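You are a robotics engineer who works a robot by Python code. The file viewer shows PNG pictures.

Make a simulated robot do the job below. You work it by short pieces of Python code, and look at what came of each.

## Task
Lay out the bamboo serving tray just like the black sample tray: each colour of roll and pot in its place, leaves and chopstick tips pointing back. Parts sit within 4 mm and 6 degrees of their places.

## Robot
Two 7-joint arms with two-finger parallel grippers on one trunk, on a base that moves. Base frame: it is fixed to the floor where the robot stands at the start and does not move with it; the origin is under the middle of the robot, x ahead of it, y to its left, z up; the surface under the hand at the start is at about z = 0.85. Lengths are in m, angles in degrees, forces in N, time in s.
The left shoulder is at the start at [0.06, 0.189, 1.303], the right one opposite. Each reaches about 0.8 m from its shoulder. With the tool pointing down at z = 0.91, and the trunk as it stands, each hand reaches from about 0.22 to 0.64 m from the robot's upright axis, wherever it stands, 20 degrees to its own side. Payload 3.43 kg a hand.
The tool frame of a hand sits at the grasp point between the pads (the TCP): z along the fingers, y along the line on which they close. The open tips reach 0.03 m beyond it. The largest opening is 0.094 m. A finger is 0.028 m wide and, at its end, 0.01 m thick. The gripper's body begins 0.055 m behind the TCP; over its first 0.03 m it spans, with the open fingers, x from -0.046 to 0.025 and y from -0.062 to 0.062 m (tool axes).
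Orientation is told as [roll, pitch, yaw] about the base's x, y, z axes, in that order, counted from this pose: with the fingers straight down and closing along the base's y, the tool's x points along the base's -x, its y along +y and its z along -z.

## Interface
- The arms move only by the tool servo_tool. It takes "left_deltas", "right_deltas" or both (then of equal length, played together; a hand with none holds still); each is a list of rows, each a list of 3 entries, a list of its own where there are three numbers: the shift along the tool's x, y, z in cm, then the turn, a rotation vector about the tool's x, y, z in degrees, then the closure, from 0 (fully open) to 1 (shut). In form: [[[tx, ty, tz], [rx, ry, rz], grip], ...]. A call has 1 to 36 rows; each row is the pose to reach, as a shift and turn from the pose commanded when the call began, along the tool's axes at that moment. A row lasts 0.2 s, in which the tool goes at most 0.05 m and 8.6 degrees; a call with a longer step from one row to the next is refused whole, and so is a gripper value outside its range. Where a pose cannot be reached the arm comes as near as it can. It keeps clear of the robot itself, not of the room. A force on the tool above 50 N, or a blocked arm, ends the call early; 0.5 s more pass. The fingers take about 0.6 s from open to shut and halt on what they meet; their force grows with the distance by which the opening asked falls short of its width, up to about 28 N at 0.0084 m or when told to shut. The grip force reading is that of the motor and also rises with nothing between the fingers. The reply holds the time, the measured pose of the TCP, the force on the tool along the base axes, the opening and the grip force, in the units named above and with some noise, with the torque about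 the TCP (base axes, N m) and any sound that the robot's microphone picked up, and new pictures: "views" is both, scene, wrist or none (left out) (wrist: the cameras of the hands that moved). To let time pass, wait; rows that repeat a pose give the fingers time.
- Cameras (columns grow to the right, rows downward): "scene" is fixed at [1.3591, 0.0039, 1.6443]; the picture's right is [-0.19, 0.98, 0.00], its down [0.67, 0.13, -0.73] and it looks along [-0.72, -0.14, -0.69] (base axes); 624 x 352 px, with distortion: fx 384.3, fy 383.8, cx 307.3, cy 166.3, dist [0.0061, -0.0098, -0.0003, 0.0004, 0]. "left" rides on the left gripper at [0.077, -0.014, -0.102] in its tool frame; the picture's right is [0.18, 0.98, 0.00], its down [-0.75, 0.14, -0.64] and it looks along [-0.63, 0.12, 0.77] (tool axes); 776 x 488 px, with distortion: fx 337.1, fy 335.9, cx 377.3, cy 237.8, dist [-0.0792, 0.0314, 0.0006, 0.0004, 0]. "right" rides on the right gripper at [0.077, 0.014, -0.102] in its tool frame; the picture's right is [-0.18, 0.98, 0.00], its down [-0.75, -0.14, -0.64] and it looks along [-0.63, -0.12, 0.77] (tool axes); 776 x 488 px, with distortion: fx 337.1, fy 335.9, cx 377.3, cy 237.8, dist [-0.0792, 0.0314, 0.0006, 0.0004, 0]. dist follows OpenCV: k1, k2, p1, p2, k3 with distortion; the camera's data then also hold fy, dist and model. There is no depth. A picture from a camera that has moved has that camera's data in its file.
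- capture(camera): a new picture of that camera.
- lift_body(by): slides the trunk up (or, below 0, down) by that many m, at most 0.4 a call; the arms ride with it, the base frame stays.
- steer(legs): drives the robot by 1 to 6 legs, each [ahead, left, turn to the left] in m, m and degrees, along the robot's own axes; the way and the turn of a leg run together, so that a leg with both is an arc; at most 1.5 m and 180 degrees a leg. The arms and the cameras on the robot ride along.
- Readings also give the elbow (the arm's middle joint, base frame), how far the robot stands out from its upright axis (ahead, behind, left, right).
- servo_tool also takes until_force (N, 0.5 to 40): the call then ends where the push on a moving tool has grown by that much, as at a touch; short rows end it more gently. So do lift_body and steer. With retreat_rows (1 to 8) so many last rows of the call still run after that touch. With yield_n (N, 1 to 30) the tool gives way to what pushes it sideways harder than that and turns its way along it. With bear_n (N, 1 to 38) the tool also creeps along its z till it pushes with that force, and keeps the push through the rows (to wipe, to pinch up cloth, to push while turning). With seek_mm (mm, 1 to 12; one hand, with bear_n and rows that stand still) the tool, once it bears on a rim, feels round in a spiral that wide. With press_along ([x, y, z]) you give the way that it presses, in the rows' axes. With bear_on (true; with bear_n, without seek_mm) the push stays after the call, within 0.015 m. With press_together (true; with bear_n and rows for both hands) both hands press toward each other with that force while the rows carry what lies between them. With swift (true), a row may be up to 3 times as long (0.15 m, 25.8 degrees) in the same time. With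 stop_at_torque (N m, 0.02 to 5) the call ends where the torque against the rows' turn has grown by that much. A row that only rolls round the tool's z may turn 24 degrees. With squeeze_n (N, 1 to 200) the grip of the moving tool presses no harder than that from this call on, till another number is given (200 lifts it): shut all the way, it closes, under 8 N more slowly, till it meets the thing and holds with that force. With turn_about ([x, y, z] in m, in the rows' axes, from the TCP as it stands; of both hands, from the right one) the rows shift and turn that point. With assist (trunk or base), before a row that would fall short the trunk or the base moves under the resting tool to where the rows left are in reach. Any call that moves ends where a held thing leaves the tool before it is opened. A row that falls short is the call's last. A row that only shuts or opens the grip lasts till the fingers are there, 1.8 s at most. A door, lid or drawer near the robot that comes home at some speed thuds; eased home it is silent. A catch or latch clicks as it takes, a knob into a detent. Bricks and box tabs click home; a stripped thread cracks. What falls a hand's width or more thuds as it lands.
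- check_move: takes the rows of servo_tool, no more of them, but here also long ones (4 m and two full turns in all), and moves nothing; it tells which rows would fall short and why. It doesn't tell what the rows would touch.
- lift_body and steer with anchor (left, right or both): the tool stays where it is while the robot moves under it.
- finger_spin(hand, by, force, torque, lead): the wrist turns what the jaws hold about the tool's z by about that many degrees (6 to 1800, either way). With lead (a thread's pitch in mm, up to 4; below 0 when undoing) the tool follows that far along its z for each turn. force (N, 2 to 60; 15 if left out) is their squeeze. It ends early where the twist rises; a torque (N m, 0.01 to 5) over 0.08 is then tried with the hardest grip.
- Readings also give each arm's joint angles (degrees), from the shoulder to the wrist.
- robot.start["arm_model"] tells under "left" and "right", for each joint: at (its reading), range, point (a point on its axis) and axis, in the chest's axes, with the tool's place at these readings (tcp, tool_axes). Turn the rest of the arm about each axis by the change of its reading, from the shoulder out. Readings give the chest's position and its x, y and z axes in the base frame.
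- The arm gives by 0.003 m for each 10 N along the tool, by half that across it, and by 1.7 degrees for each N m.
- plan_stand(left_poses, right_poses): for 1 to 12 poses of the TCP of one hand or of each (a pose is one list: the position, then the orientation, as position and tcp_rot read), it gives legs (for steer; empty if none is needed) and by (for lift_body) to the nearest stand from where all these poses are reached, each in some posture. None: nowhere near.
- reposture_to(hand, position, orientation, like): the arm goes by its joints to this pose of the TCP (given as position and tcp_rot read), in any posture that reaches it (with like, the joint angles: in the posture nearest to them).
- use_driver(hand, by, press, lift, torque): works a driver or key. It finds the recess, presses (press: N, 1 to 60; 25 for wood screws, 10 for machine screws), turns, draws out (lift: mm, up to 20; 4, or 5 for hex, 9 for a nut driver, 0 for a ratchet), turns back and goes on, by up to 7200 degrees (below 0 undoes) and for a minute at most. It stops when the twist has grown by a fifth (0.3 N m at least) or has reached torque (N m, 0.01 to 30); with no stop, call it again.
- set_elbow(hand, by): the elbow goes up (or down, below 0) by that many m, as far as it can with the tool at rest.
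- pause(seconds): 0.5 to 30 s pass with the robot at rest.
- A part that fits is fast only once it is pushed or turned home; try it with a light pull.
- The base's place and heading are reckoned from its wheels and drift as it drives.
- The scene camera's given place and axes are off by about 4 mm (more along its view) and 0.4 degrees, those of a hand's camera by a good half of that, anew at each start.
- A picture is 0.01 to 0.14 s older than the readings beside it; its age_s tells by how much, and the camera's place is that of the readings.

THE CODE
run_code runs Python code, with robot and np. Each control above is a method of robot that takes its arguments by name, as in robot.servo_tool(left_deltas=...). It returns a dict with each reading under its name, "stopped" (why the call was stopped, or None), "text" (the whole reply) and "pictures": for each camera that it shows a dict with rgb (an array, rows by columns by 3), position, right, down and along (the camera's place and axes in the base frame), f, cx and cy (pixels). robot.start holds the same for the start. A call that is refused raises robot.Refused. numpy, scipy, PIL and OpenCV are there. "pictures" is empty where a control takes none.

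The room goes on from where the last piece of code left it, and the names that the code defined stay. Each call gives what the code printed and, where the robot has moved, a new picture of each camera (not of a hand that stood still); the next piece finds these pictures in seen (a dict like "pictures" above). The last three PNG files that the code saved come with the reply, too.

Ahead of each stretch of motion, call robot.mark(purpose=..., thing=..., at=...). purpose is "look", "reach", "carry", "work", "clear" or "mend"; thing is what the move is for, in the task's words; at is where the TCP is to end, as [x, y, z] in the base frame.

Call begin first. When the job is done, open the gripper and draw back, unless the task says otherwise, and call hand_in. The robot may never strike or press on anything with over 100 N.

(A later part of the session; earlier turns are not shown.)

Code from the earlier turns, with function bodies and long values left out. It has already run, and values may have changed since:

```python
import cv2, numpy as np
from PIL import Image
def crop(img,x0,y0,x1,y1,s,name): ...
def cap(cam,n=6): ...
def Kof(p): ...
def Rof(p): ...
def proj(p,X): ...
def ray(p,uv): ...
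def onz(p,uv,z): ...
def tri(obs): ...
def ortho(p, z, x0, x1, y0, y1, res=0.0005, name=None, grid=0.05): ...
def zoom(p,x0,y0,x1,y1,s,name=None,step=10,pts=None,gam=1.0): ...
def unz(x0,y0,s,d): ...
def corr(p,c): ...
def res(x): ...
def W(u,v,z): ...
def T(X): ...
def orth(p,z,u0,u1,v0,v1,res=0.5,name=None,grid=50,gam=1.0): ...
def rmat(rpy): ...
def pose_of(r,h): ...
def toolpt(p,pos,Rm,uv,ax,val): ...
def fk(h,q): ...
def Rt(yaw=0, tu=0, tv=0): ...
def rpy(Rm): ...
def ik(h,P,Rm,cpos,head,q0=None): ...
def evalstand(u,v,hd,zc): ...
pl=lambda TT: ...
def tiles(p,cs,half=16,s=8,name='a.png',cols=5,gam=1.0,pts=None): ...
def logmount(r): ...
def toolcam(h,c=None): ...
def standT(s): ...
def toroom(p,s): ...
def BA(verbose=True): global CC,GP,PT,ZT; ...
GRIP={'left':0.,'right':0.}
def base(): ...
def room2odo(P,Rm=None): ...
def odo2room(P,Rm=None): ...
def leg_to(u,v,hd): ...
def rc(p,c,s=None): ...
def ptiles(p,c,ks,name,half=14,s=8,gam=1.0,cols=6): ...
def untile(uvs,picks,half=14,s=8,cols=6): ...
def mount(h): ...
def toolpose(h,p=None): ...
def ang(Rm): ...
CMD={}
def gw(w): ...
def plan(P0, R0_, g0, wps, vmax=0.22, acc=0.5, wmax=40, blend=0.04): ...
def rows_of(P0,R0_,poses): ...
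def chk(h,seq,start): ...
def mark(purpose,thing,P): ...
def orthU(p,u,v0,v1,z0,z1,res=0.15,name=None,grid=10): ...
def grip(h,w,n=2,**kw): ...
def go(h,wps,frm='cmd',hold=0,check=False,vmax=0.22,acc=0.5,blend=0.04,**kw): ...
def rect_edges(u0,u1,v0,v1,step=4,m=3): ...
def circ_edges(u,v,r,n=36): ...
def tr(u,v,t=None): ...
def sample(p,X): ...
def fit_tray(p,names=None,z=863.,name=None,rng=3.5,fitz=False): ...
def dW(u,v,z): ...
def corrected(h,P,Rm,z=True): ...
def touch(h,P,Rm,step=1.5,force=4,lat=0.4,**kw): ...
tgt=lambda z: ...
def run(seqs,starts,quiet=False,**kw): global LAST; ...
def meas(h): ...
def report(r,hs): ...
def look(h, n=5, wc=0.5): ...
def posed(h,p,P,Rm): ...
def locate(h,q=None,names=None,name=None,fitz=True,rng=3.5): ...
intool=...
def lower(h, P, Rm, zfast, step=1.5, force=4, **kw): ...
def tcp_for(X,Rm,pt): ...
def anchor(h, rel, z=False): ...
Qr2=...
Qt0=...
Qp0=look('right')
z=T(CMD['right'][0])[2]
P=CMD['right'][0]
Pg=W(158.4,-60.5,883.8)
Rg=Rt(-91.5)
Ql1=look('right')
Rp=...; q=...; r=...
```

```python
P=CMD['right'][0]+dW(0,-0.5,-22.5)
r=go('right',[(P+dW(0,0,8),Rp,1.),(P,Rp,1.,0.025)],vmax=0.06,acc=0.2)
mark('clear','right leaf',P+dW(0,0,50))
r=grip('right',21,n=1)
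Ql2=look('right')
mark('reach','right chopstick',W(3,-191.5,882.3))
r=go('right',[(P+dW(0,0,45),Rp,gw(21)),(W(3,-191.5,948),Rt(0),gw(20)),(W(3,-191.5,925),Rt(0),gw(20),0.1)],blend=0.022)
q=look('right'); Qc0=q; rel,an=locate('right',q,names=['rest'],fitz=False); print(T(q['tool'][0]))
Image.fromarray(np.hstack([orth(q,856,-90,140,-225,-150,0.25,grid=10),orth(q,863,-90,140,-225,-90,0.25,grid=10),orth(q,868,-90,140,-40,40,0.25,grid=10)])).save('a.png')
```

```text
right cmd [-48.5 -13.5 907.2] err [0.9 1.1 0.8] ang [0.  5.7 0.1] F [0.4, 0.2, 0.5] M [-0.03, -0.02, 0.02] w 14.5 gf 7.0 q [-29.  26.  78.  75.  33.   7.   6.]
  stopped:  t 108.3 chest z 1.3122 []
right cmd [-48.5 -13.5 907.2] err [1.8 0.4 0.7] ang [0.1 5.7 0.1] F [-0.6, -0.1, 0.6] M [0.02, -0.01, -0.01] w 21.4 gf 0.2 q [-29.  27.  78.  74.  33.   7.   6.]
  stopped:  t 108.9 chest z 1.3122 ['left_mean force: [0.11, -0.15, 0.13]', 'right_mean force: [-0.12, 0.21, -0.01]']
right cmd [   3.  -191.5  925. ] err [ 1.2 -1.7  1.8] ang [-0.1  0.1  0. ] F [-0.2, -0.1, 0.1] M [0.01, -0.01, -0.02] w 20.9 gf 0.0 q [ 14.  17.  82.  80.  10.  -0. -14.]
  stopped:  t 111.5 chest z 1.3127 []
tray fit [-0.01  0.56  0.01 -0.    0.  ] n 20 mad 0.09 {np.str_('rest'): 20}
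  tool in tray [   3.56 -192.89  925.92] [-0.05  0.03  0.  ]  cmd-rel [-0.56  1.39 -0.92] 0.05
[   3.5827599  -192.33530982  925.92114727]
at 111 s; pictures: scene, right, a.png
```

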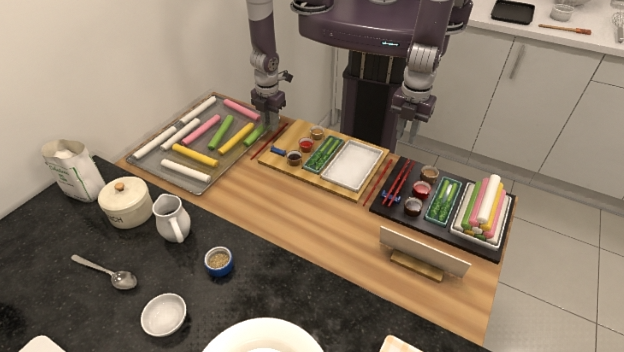

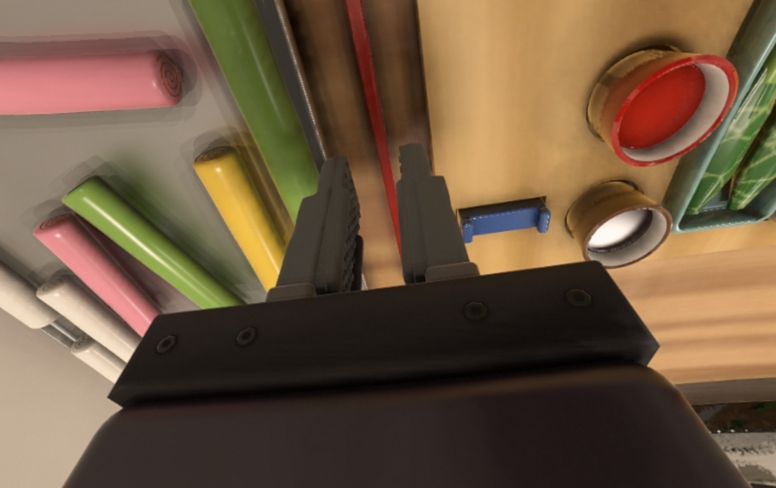

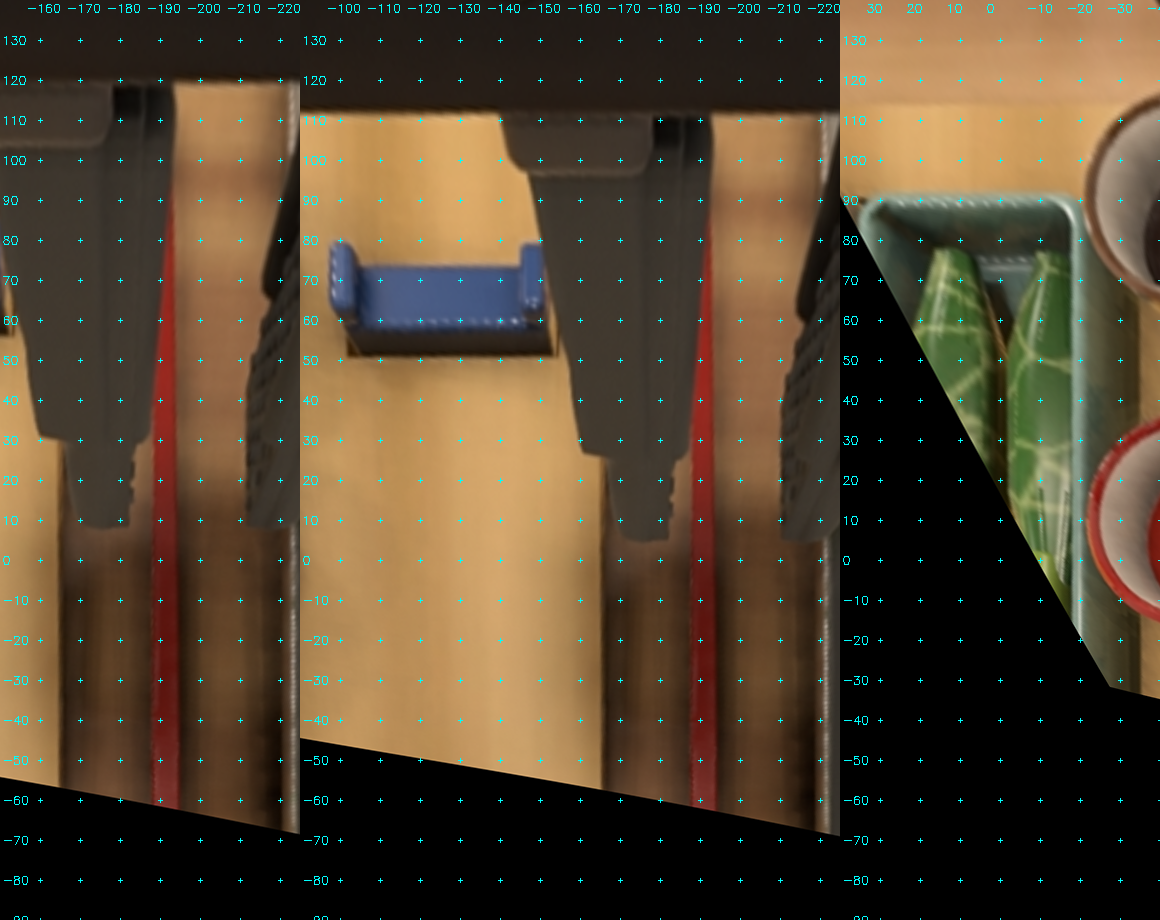

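```python
Pg=W(3,-190.4,881.6); Rg=Rt(0)
r=go('right',[(Pg+dW(0,0,12),Rg,gw(18)),(Pg,Rg,gw(18),0.035)],vmax=0.1)
r=grip('right',None,n=1,squeeze_n=12); Qc1=look('right')
if 0.003<r['right_gripper_width']<0.010:
    Rp=Rt(0,tv=-2.3); Pp=W(-16.3,-135.6,898)
    mark('carry','right chopstick',Pp)
    r=go('right',[(Pg+dW(0,0,48),Rg,1.),(Pp+dW(0,0,32),Rp,1.),(Pp+dW(0,0,14),Rp,1.,0.06)],vmax=0.15,blend=0.018)
    q=look('right'); print(T(q['tool'][0]))
    Image.fromarray(np.hstack([intool(Qc1,25.5,x=(-70,80),y=(-25,25),res=0.16,grid=10),intool(q,25.5,x=(-70,80),y=(-25,25),res=0.16,grid=10)])).save('a.png')
    Image.fromarray(np.hstack([orth(q,863,-100,100,-180,-80,0.22,grid=10),orth(q,887,-100,100,-140,-30,0.22,grid=10)])).save('b.png')
    zoom(cap('scene',6),255,105,345,180,12,'c.png')
```

```text
right cmd [   3.  -190.4  881.6] err [1.4 1.4 0. ] ang [-0.1 -0.1  0.2] F [-0.3, -0.4, 0.3] M [-0.03, 0.02, 0.02] w 18.0 gf 0.0 q [ 13.  24.  93.  62.   9.   1. -13.]
  stopped:  t 112.9 chest z 1.3127 []
right cmd [   3.  -190.4  881.6] err [0.5 1.4 0. ] ang [-0.1  0.1 -0.1] F [-0.5, -0.2, 1.1] M [0.03, 0.03, 0.01] w 5.3 gf 11.5 q [ 13.  26.  88.  66.   9.  -1. -12.]
  stopped:  t 114.3 chest z 1.3127 ['left_mean force: [0.07, 0.15, 0.09]', 'right_mean force: [0.05, -0.08, 0.18]']
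right cmd [ -16.3 -135.6  912. ] err [1.4 1.5 0.6] ang [-0.1 -2.   0.1] F [0.5, 0.4, -0.3] M [0.02, 0.0, -0.01] w 5.3 gf 12.2 q [-2. 11. 96. 72. 14. -2. -2.]
  stopped:  t 116.1 chest z 1.3127 []
[ -15.61094226 -134.86661514  912.32205878]
at 116 s; pictures: scene, right, a.png, b.png, c.png
```

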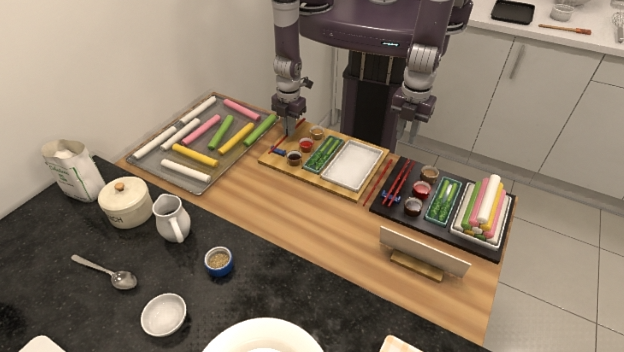

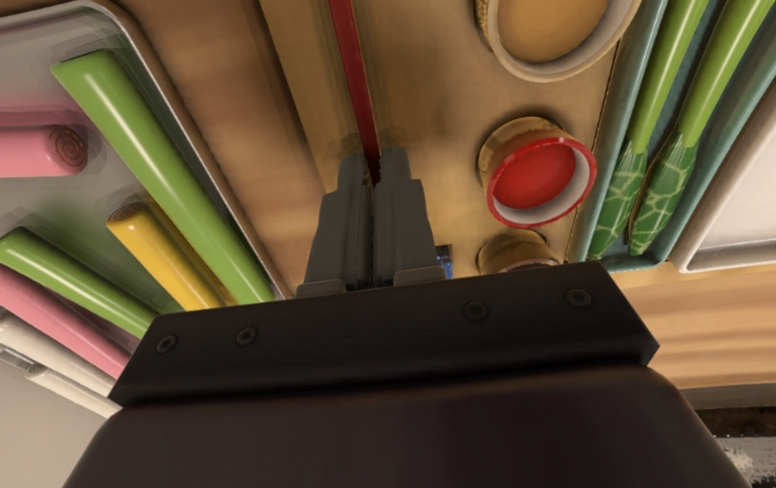

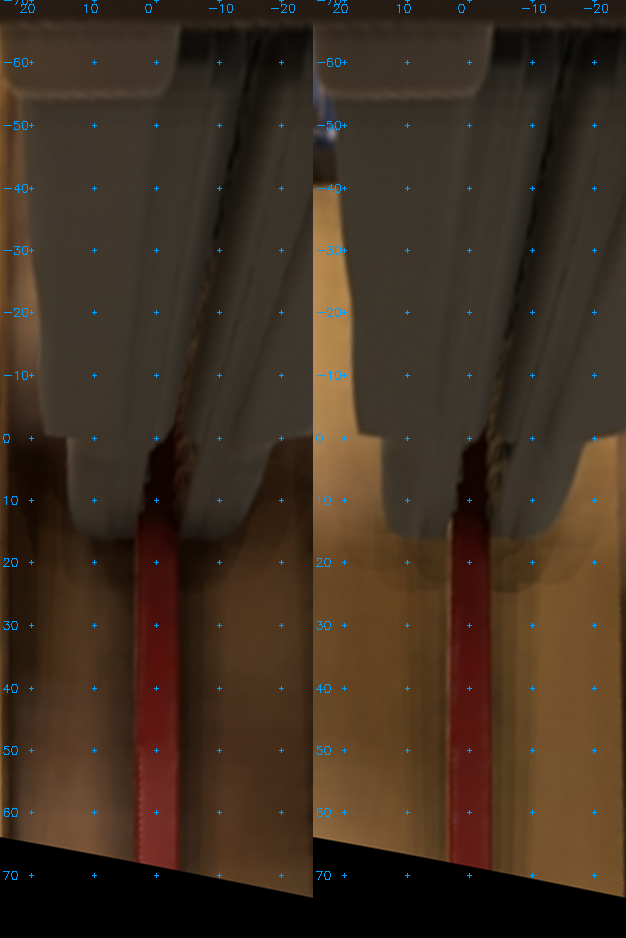

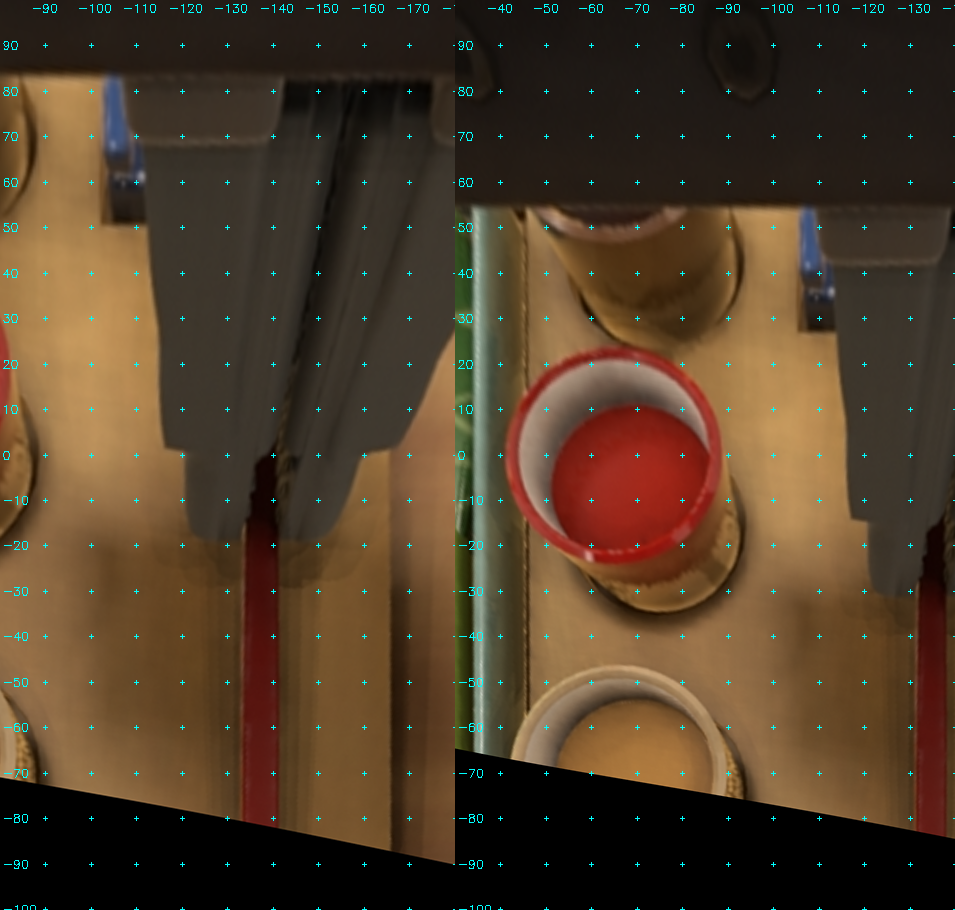

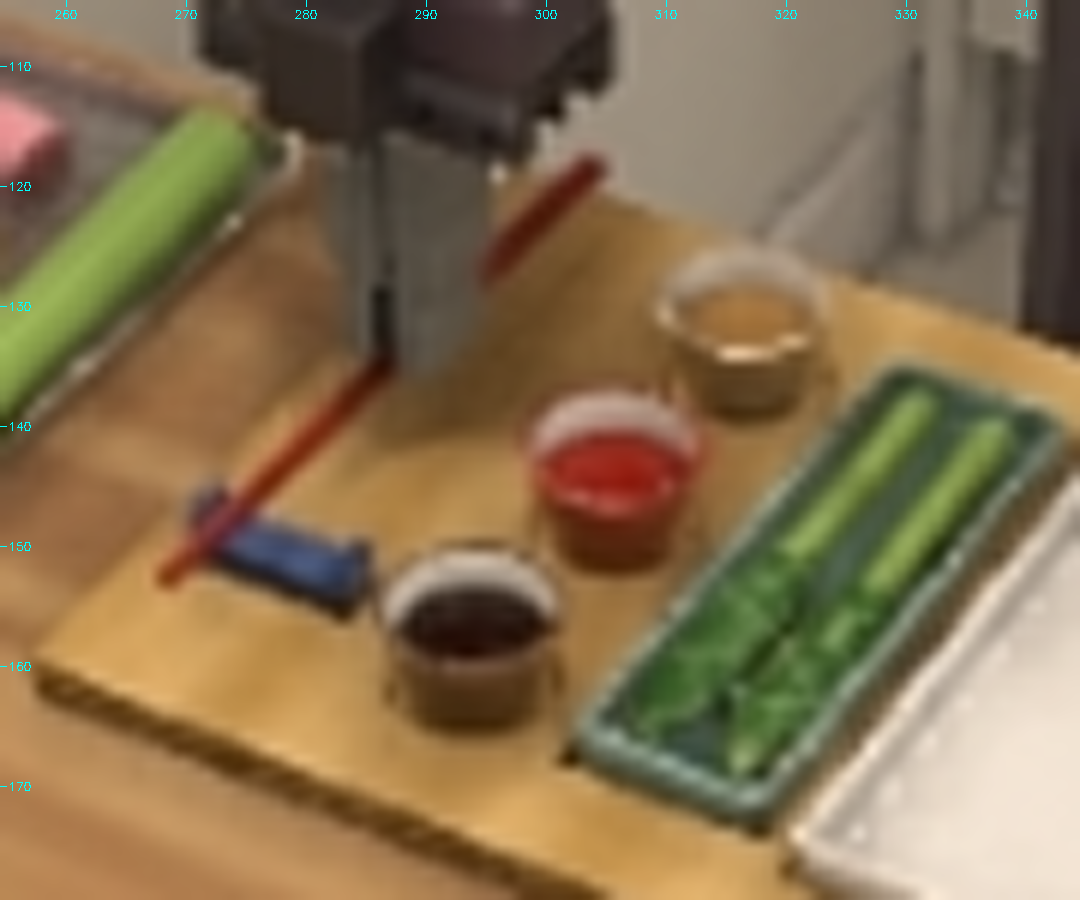

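```python
P=CMD['right'][0]+dW(-0.3,-1.8,0); P[2]=0.8978
r=go('right',[(P+dW(0,0,6),Rp,1.),(P,Rp,1.,0.02)],vmax=0.05,acc=0.2)
mark('clear','right chopstick',P+dW(0,0,50))
r=grip('right',12,n=1); Qc2=look('right')
def both(wr,wl,**kw):
    sr=plan(*CMD['right'],GRIP['right'],wr,**kw); sl=plan(*CMD['left'],GRIP['left'],wl,**kw)
    n=max(len(sr),len(sl)); sl=[CMD['left']+(GRIP['left'],)]*(n-len(sl))+sl
    return run({'right':sr,'left':sl},dict(CMD))
mark('reach','left chopstick',W(3,183.5,883.5))
r=both([(P+dW(0,0,58),Rp,gw(12)),(W(268,-292,958),Rt(-85.2),gw(40))],[(W(3,184.5,950),Rt(0.4),gw(14)),(W(3,184.5,925),Rt(0.4),gw(14),0.1)],blend=0.028)
q=look('left'); Qc3=q; print(T(q['tool'][0]))
Image.fromarray(np.hstack([orth(q,857,-90,140,150,220,0.25,grid=10),orth(q,863,-90,140,20,270,0.25,grid=10)])).save('a.png')
zoom(cap('scene',6),255,105,345,180,12,'c.png')
```

```text
right cmd [ -16.6 -137.4  897.8] err [1.9 2.2 1.8] ang [-0.1 -2.3 -0. ] F [1.3, -1.1, 4.4] M [-0.04, -0.06, 0.0] w 5.3 gf 12.6 q [-1. 19. 91. 73.  4. -6.  8.]
  stopped:  t 117.4 chest z 1.3161 []
right cmd [ -16.6 -137.4  897.8] err [1.7 1.4 2. ] ang [-0.2 -2.1  0. ] F [0.2, 0.8, -0.6] M [-0.01, -0.02, -0.01] w 11.9 gf 0.1 q [-1. 19. 91. 73.  4. -6.  7.]
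  stopped:  t 118.7 chest z 1.3159 ['left_mean force: [-0.25, -0.01, -0.06]', 'right_mean force: [0.08, -0.15, 0.17]']
right cmd [ 268. -292.  958.] err [3.  2.  0.5] ang [-85.2   0.    0.1] F [-0.5, -0.4, -0.2] M [0.02, 0.0, 0.01] w 39.9 gf 0.1 q [ 23.  84. -17.  75.   0.  37.  72.]
left cmd [  3.  184.5 925. ] err [-0.5  0.3 -0.3] ang [0.2 0.2 0.1] F [0.6, 0.4, 0.3] M [0.0, 0.0, 0.01] w 14.6 gf 0.0 q [-12.  34.  60.  83.  -1.   3.   3.]
  stopped:  t 123.6 chest z 1.3136 []
[  2.76543619 184.67356202 924.87335701]
at 124 s; pictures: scene, right, left, a.png, c.png
```

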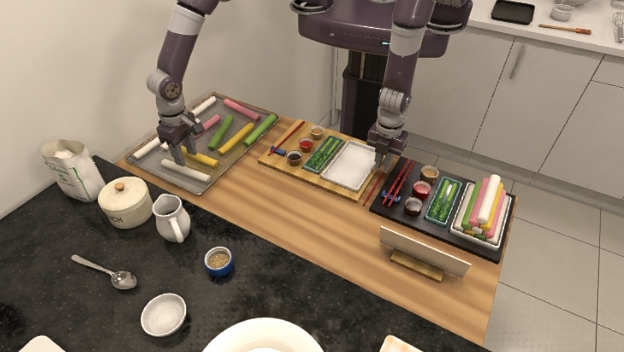

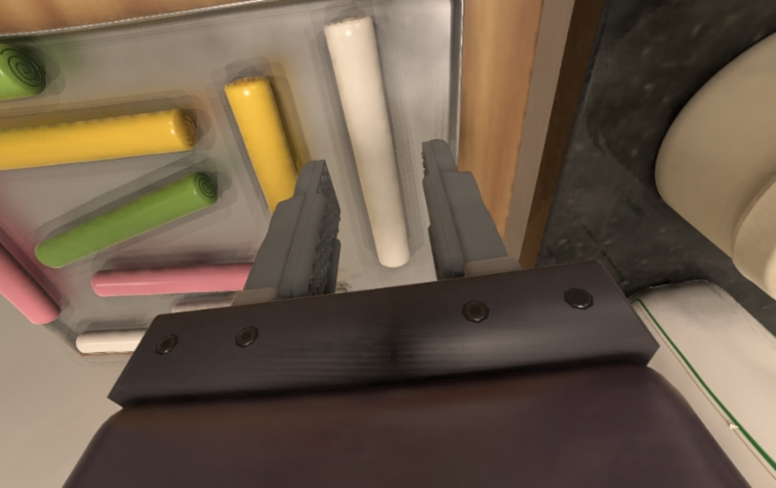

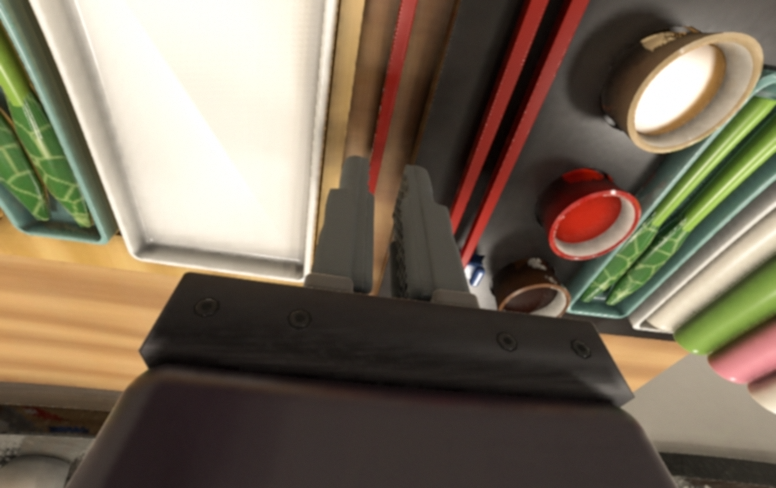

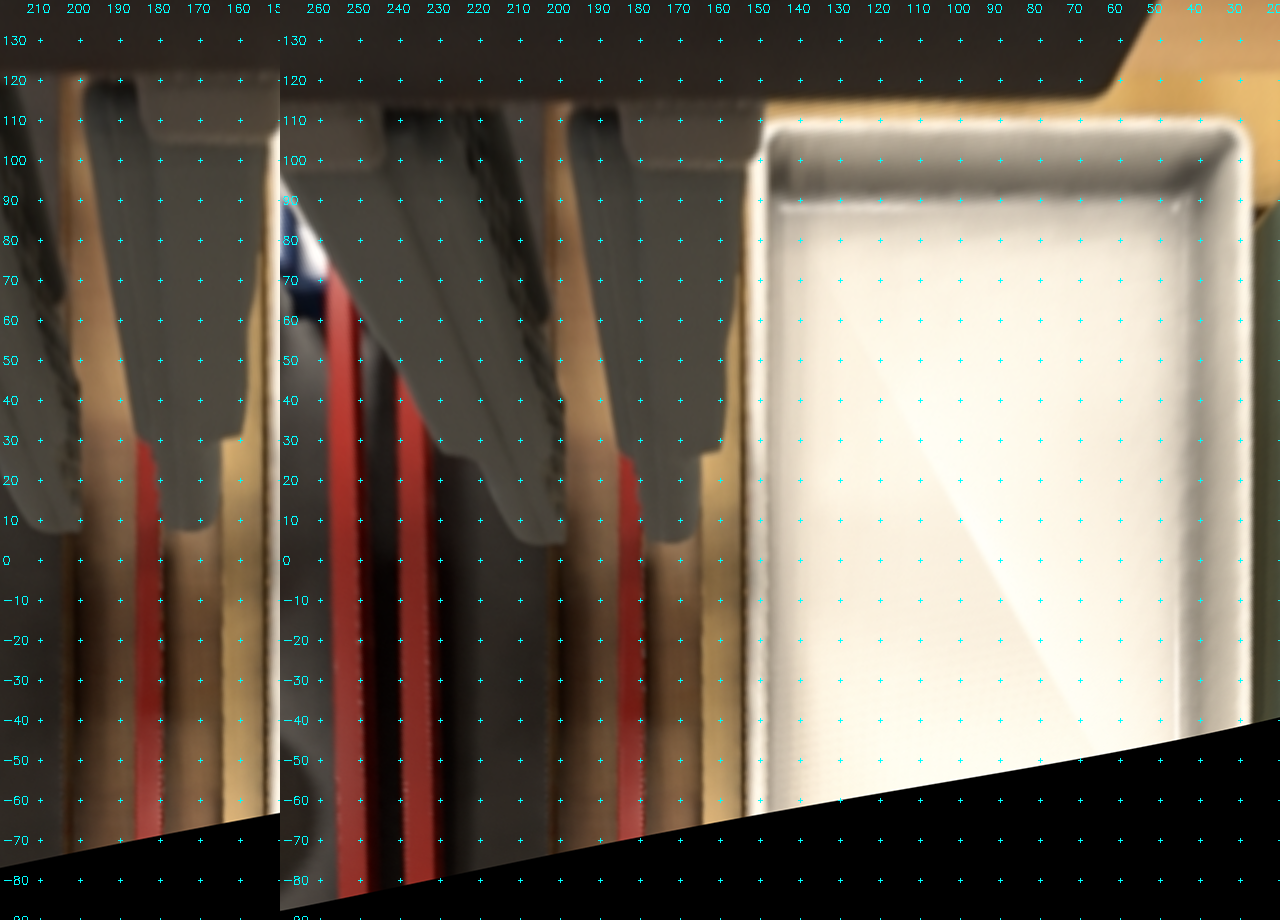

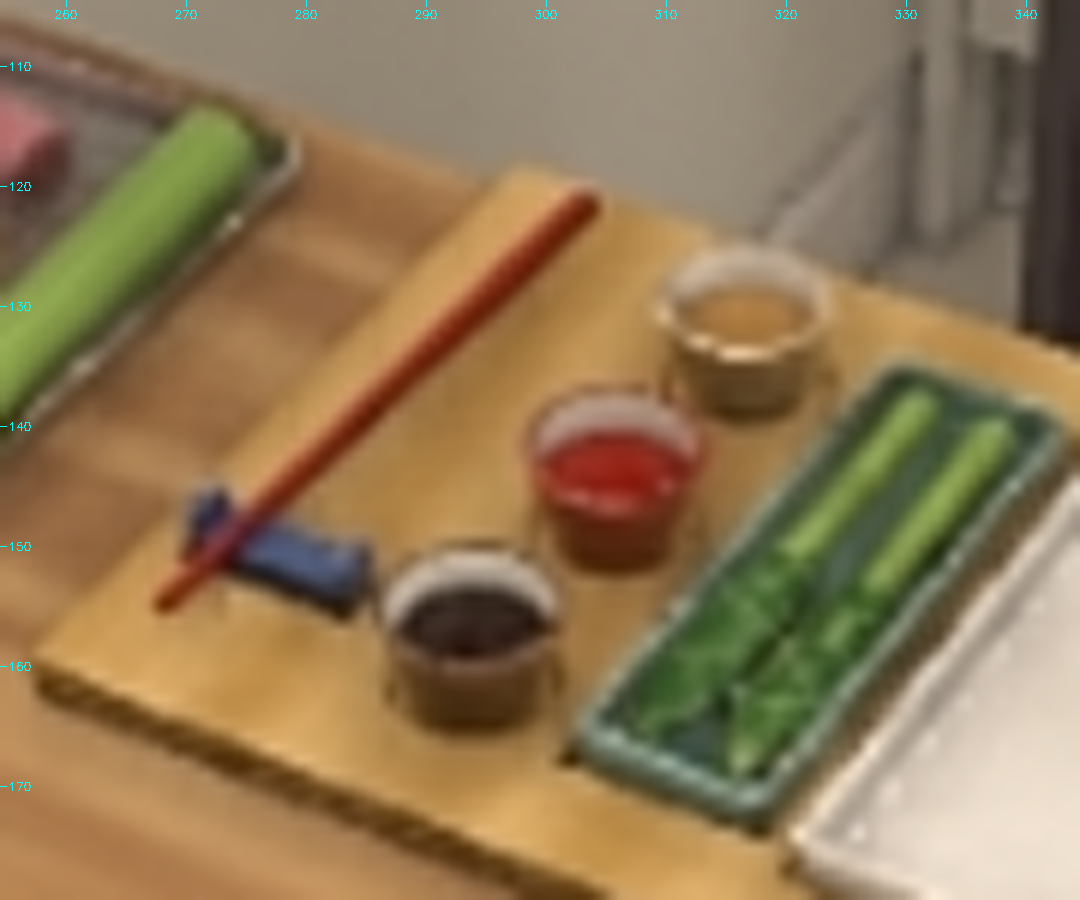

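```python
Pg=W(3,183.0,883.7); Rg=Rt(0.3)
r=go('left',[(Pg+dW(0,0,20),Rg,gw(14)),(Pg,Rg,gw(14),0.035)],vmax=0.1,blend=0.01)
r=grip('left',None,n=1,squeeze_n=12); Qc4=look('left')
if 0.003<r['left_gripper_width']<0.010:
    Rp=Rt(0,tv=-2.4); Pp=W(-16.8,-120.0,905)
    mark('carry','left chopstick',Pp)
    r=go('left',[(Pg+dW(0,0,68),Rg,1.),(Pp+dW(0,0,45),Rp,1.),(Pp+dW(0,0,13),Rp,1.,0.06)],vmax=0.2,blend=0.025)
    q=look('left'); Qc5=q; print(T(q['tool'][0]))
    Image.fromarray(np.hstack([intool(Qc4,26.5,x=(-70,80),y=(-25,25),res=0.16,grid=10),intool(q,26.5,x=(-70,80),y=(-25,25),res=0.16,grid=10)])).save('a.png')
    Image.fromarray(np.hstack([orth(q,863,-110,100,-180,-80,0.22,grid=10),orth(q,873,-110,100,-170,-110,0.22,grid=10),orth(q,887,-110,100,-100,-30,0.22,grid=10)])).save('b.png')
    zoom(cap('scene',6),255,105,345,180,12,'c.png')
```

```text
left cmd [  3.  183.  883.7] err [-0.5  0.9  1.1] ang [0.2 0.2 0.1] F [0.5, 0.2, -0.6] M [-0.04, 0.0, 0.02] w 14.6 gf 0.2 q [-12.  39.  68.  69.  -1.   4.   3.]
  stopped:  t 125.1 chest z 1.313 []
left cmd [  3.  183.  883.7] err [-0.3  1.3  0.2] ang [ 0.2  0.1 -0.1] F [-0.4, 1.0, 0.0] M [0.01, 0.01, 0.04] w 5.8 gf 11.0 q [-12.  39.  68.  69.   3.   4.  -0.]
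  stopped:  t 126.4 chest z 1.3129 ['left_mean force: [0.07, -0.06, 0.19]', 'right_mean force: [0.04, -0.1, -0.09]']
left cmd [ -16.8 -120.   918. ] err [0.7 0.4 0.9] ang [-0.  -2.1 -0.1] F [0.3, -0.4, 0.0] M [0.0, -0.03, -0.03] w 5.8 gf 12.0 q [-60.  49.  51.  56.  -4.  22.  54.]
  stopped:  t 129.6 chest z 1.3144 []
[ -16.42683916 -119.79318753  918.46862107]
at 130 s; pictures: scene, left, a.png, b.png, c.png
```

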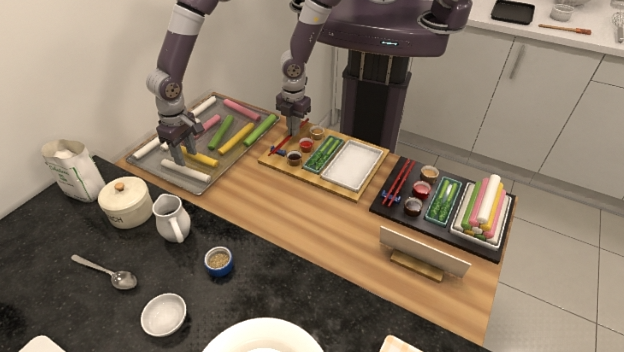

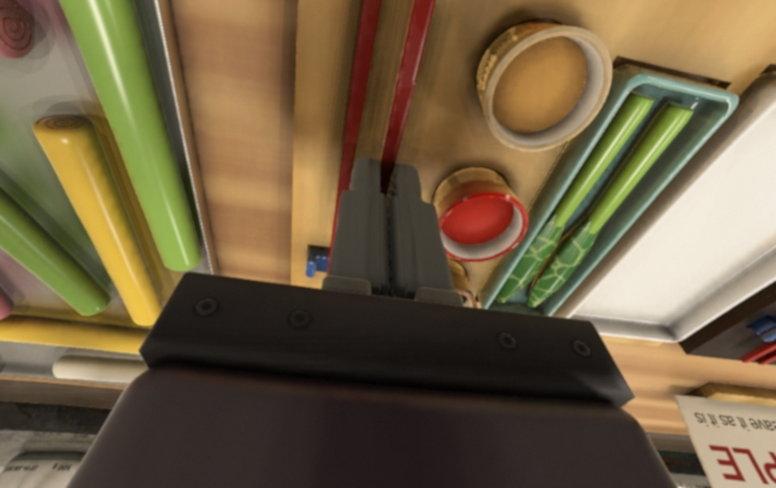

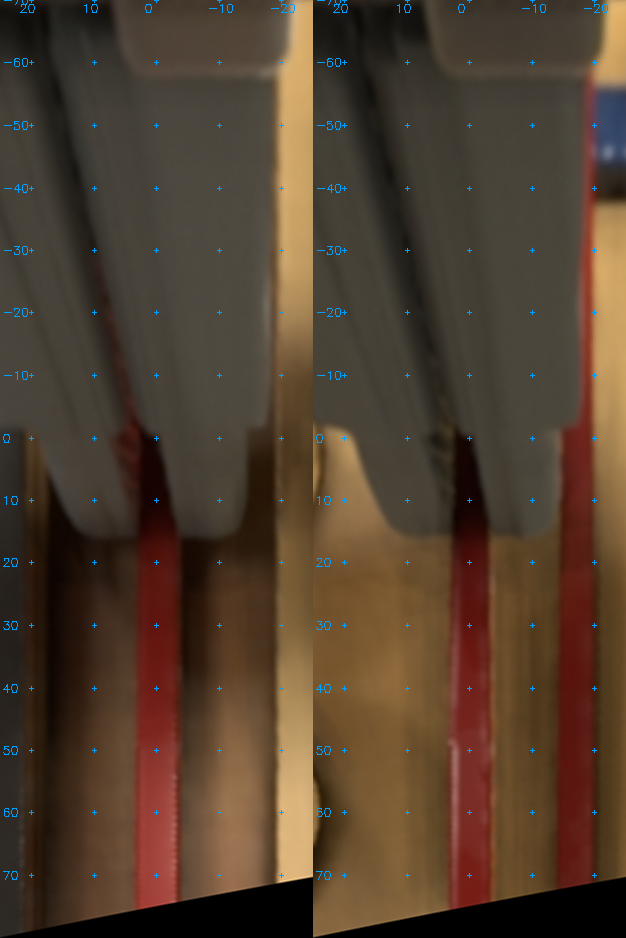

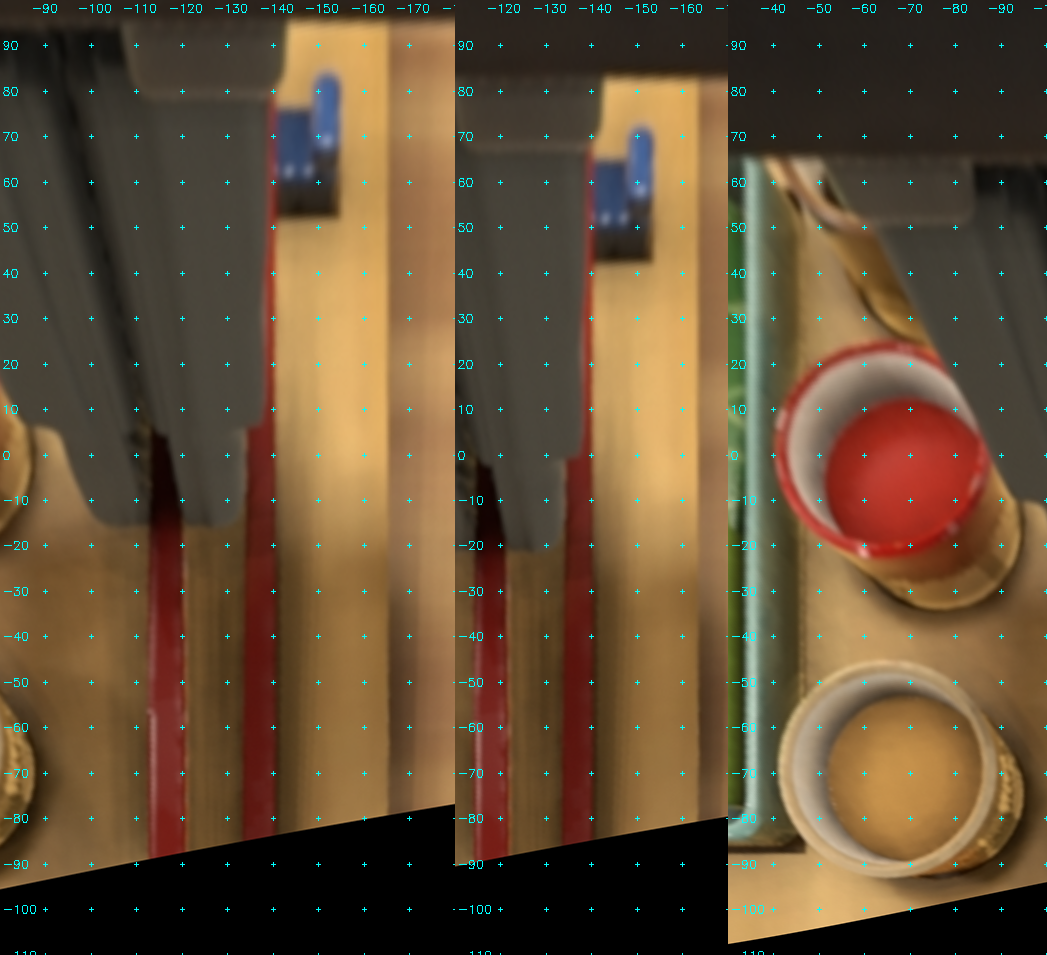

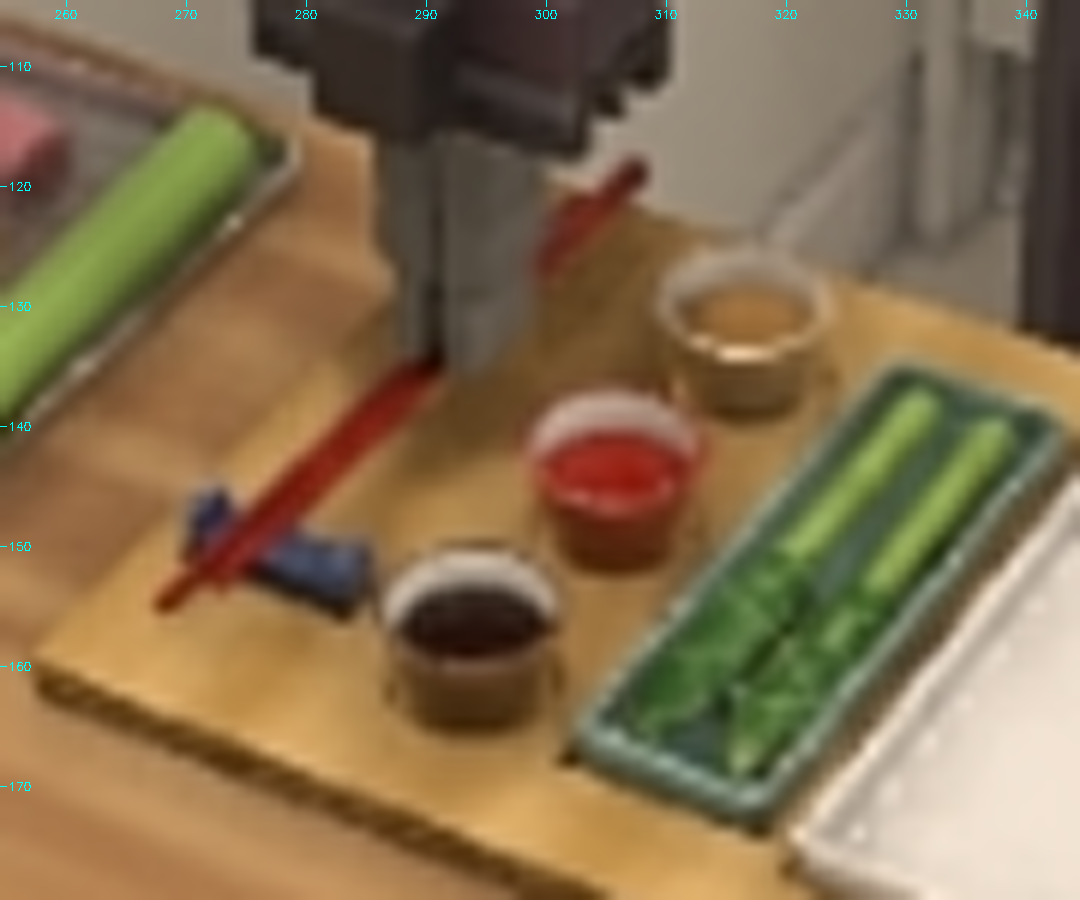

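```python
P=CMD['left'][0]+dW(-0.3,-0.4,0); P[2]=0.9046
r=go('left',[(P+dW(0,0,6),Rp,1.),(P,Rp,1.,0.02)],vmax=0.05,acc=0.2)
mark('clear','left chopstick',W(-50,290,1020))
r=grip('left',13,n=1); Qc6=look('left')
r=go('left',[(P+dW(0,0,65),Rp,gw(13)),(W(-50,290,1020),Rt(-45),gw(40))],blend=0.03)
QLp=look('left'); S5=cap('scene',8); qS=rc(S5,'scene',0)
Image.fromarray(np.hstack([orth(Qc6,873,-120,130,-170,-90,0.25,grid=10),orth(qS,873,-120,130,-170,30,0.25,grid=10)])).save('a.png')
orth(QLp,877.5,-120,130,-170,180,0.25,'b.png',grid=10)
```

```text
left cmd [ -17.1 -120.4  904.6] err [-0.3  0.8  0.1] ang [-0.  -2.1 -0. ] F [-0.5, -0.6, 0.1] M [0.01, 0.01, 0.03] w 5.8 gf 11.7 q [-60.  52.  51.  54.  -4.  22.  54.]
  stopped:  t 130.8 chest z 1.3143 []
left cmd [ -17.1 -120.4  904.6] err [-0.6  0.5  0.3] ang [ 0.  -2.   0.1] F [-0.4, 0.0, -0.7] M [-0.04, -0.03, -0.01] w 13.2 gf 0.0 q [-60.  52.  50.  54.  -4.  22.  54.]
  stopped:  t 131.4 chest z 1.3143 ['left_mean force: [-0.36, -0.35, 0.58]', 'right_mean force: [-0.42, -0.12, 0.19]']
left cmd [ -50.  290. 1020.] err [-2.7  0.7 -0.5] ang [-44.9   0.   -0. ] F [0.0, -0.6, 1.0] M [-0.03, -0.03, -0.02] w 40.2 gf 0.1 q [ 12.   4.  70.  95.   0.  10. -67.]
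  stopped:  t 134.8 chest z 1.3178 []
at 135 s; pictures: scene, left, a.png, b.png
```

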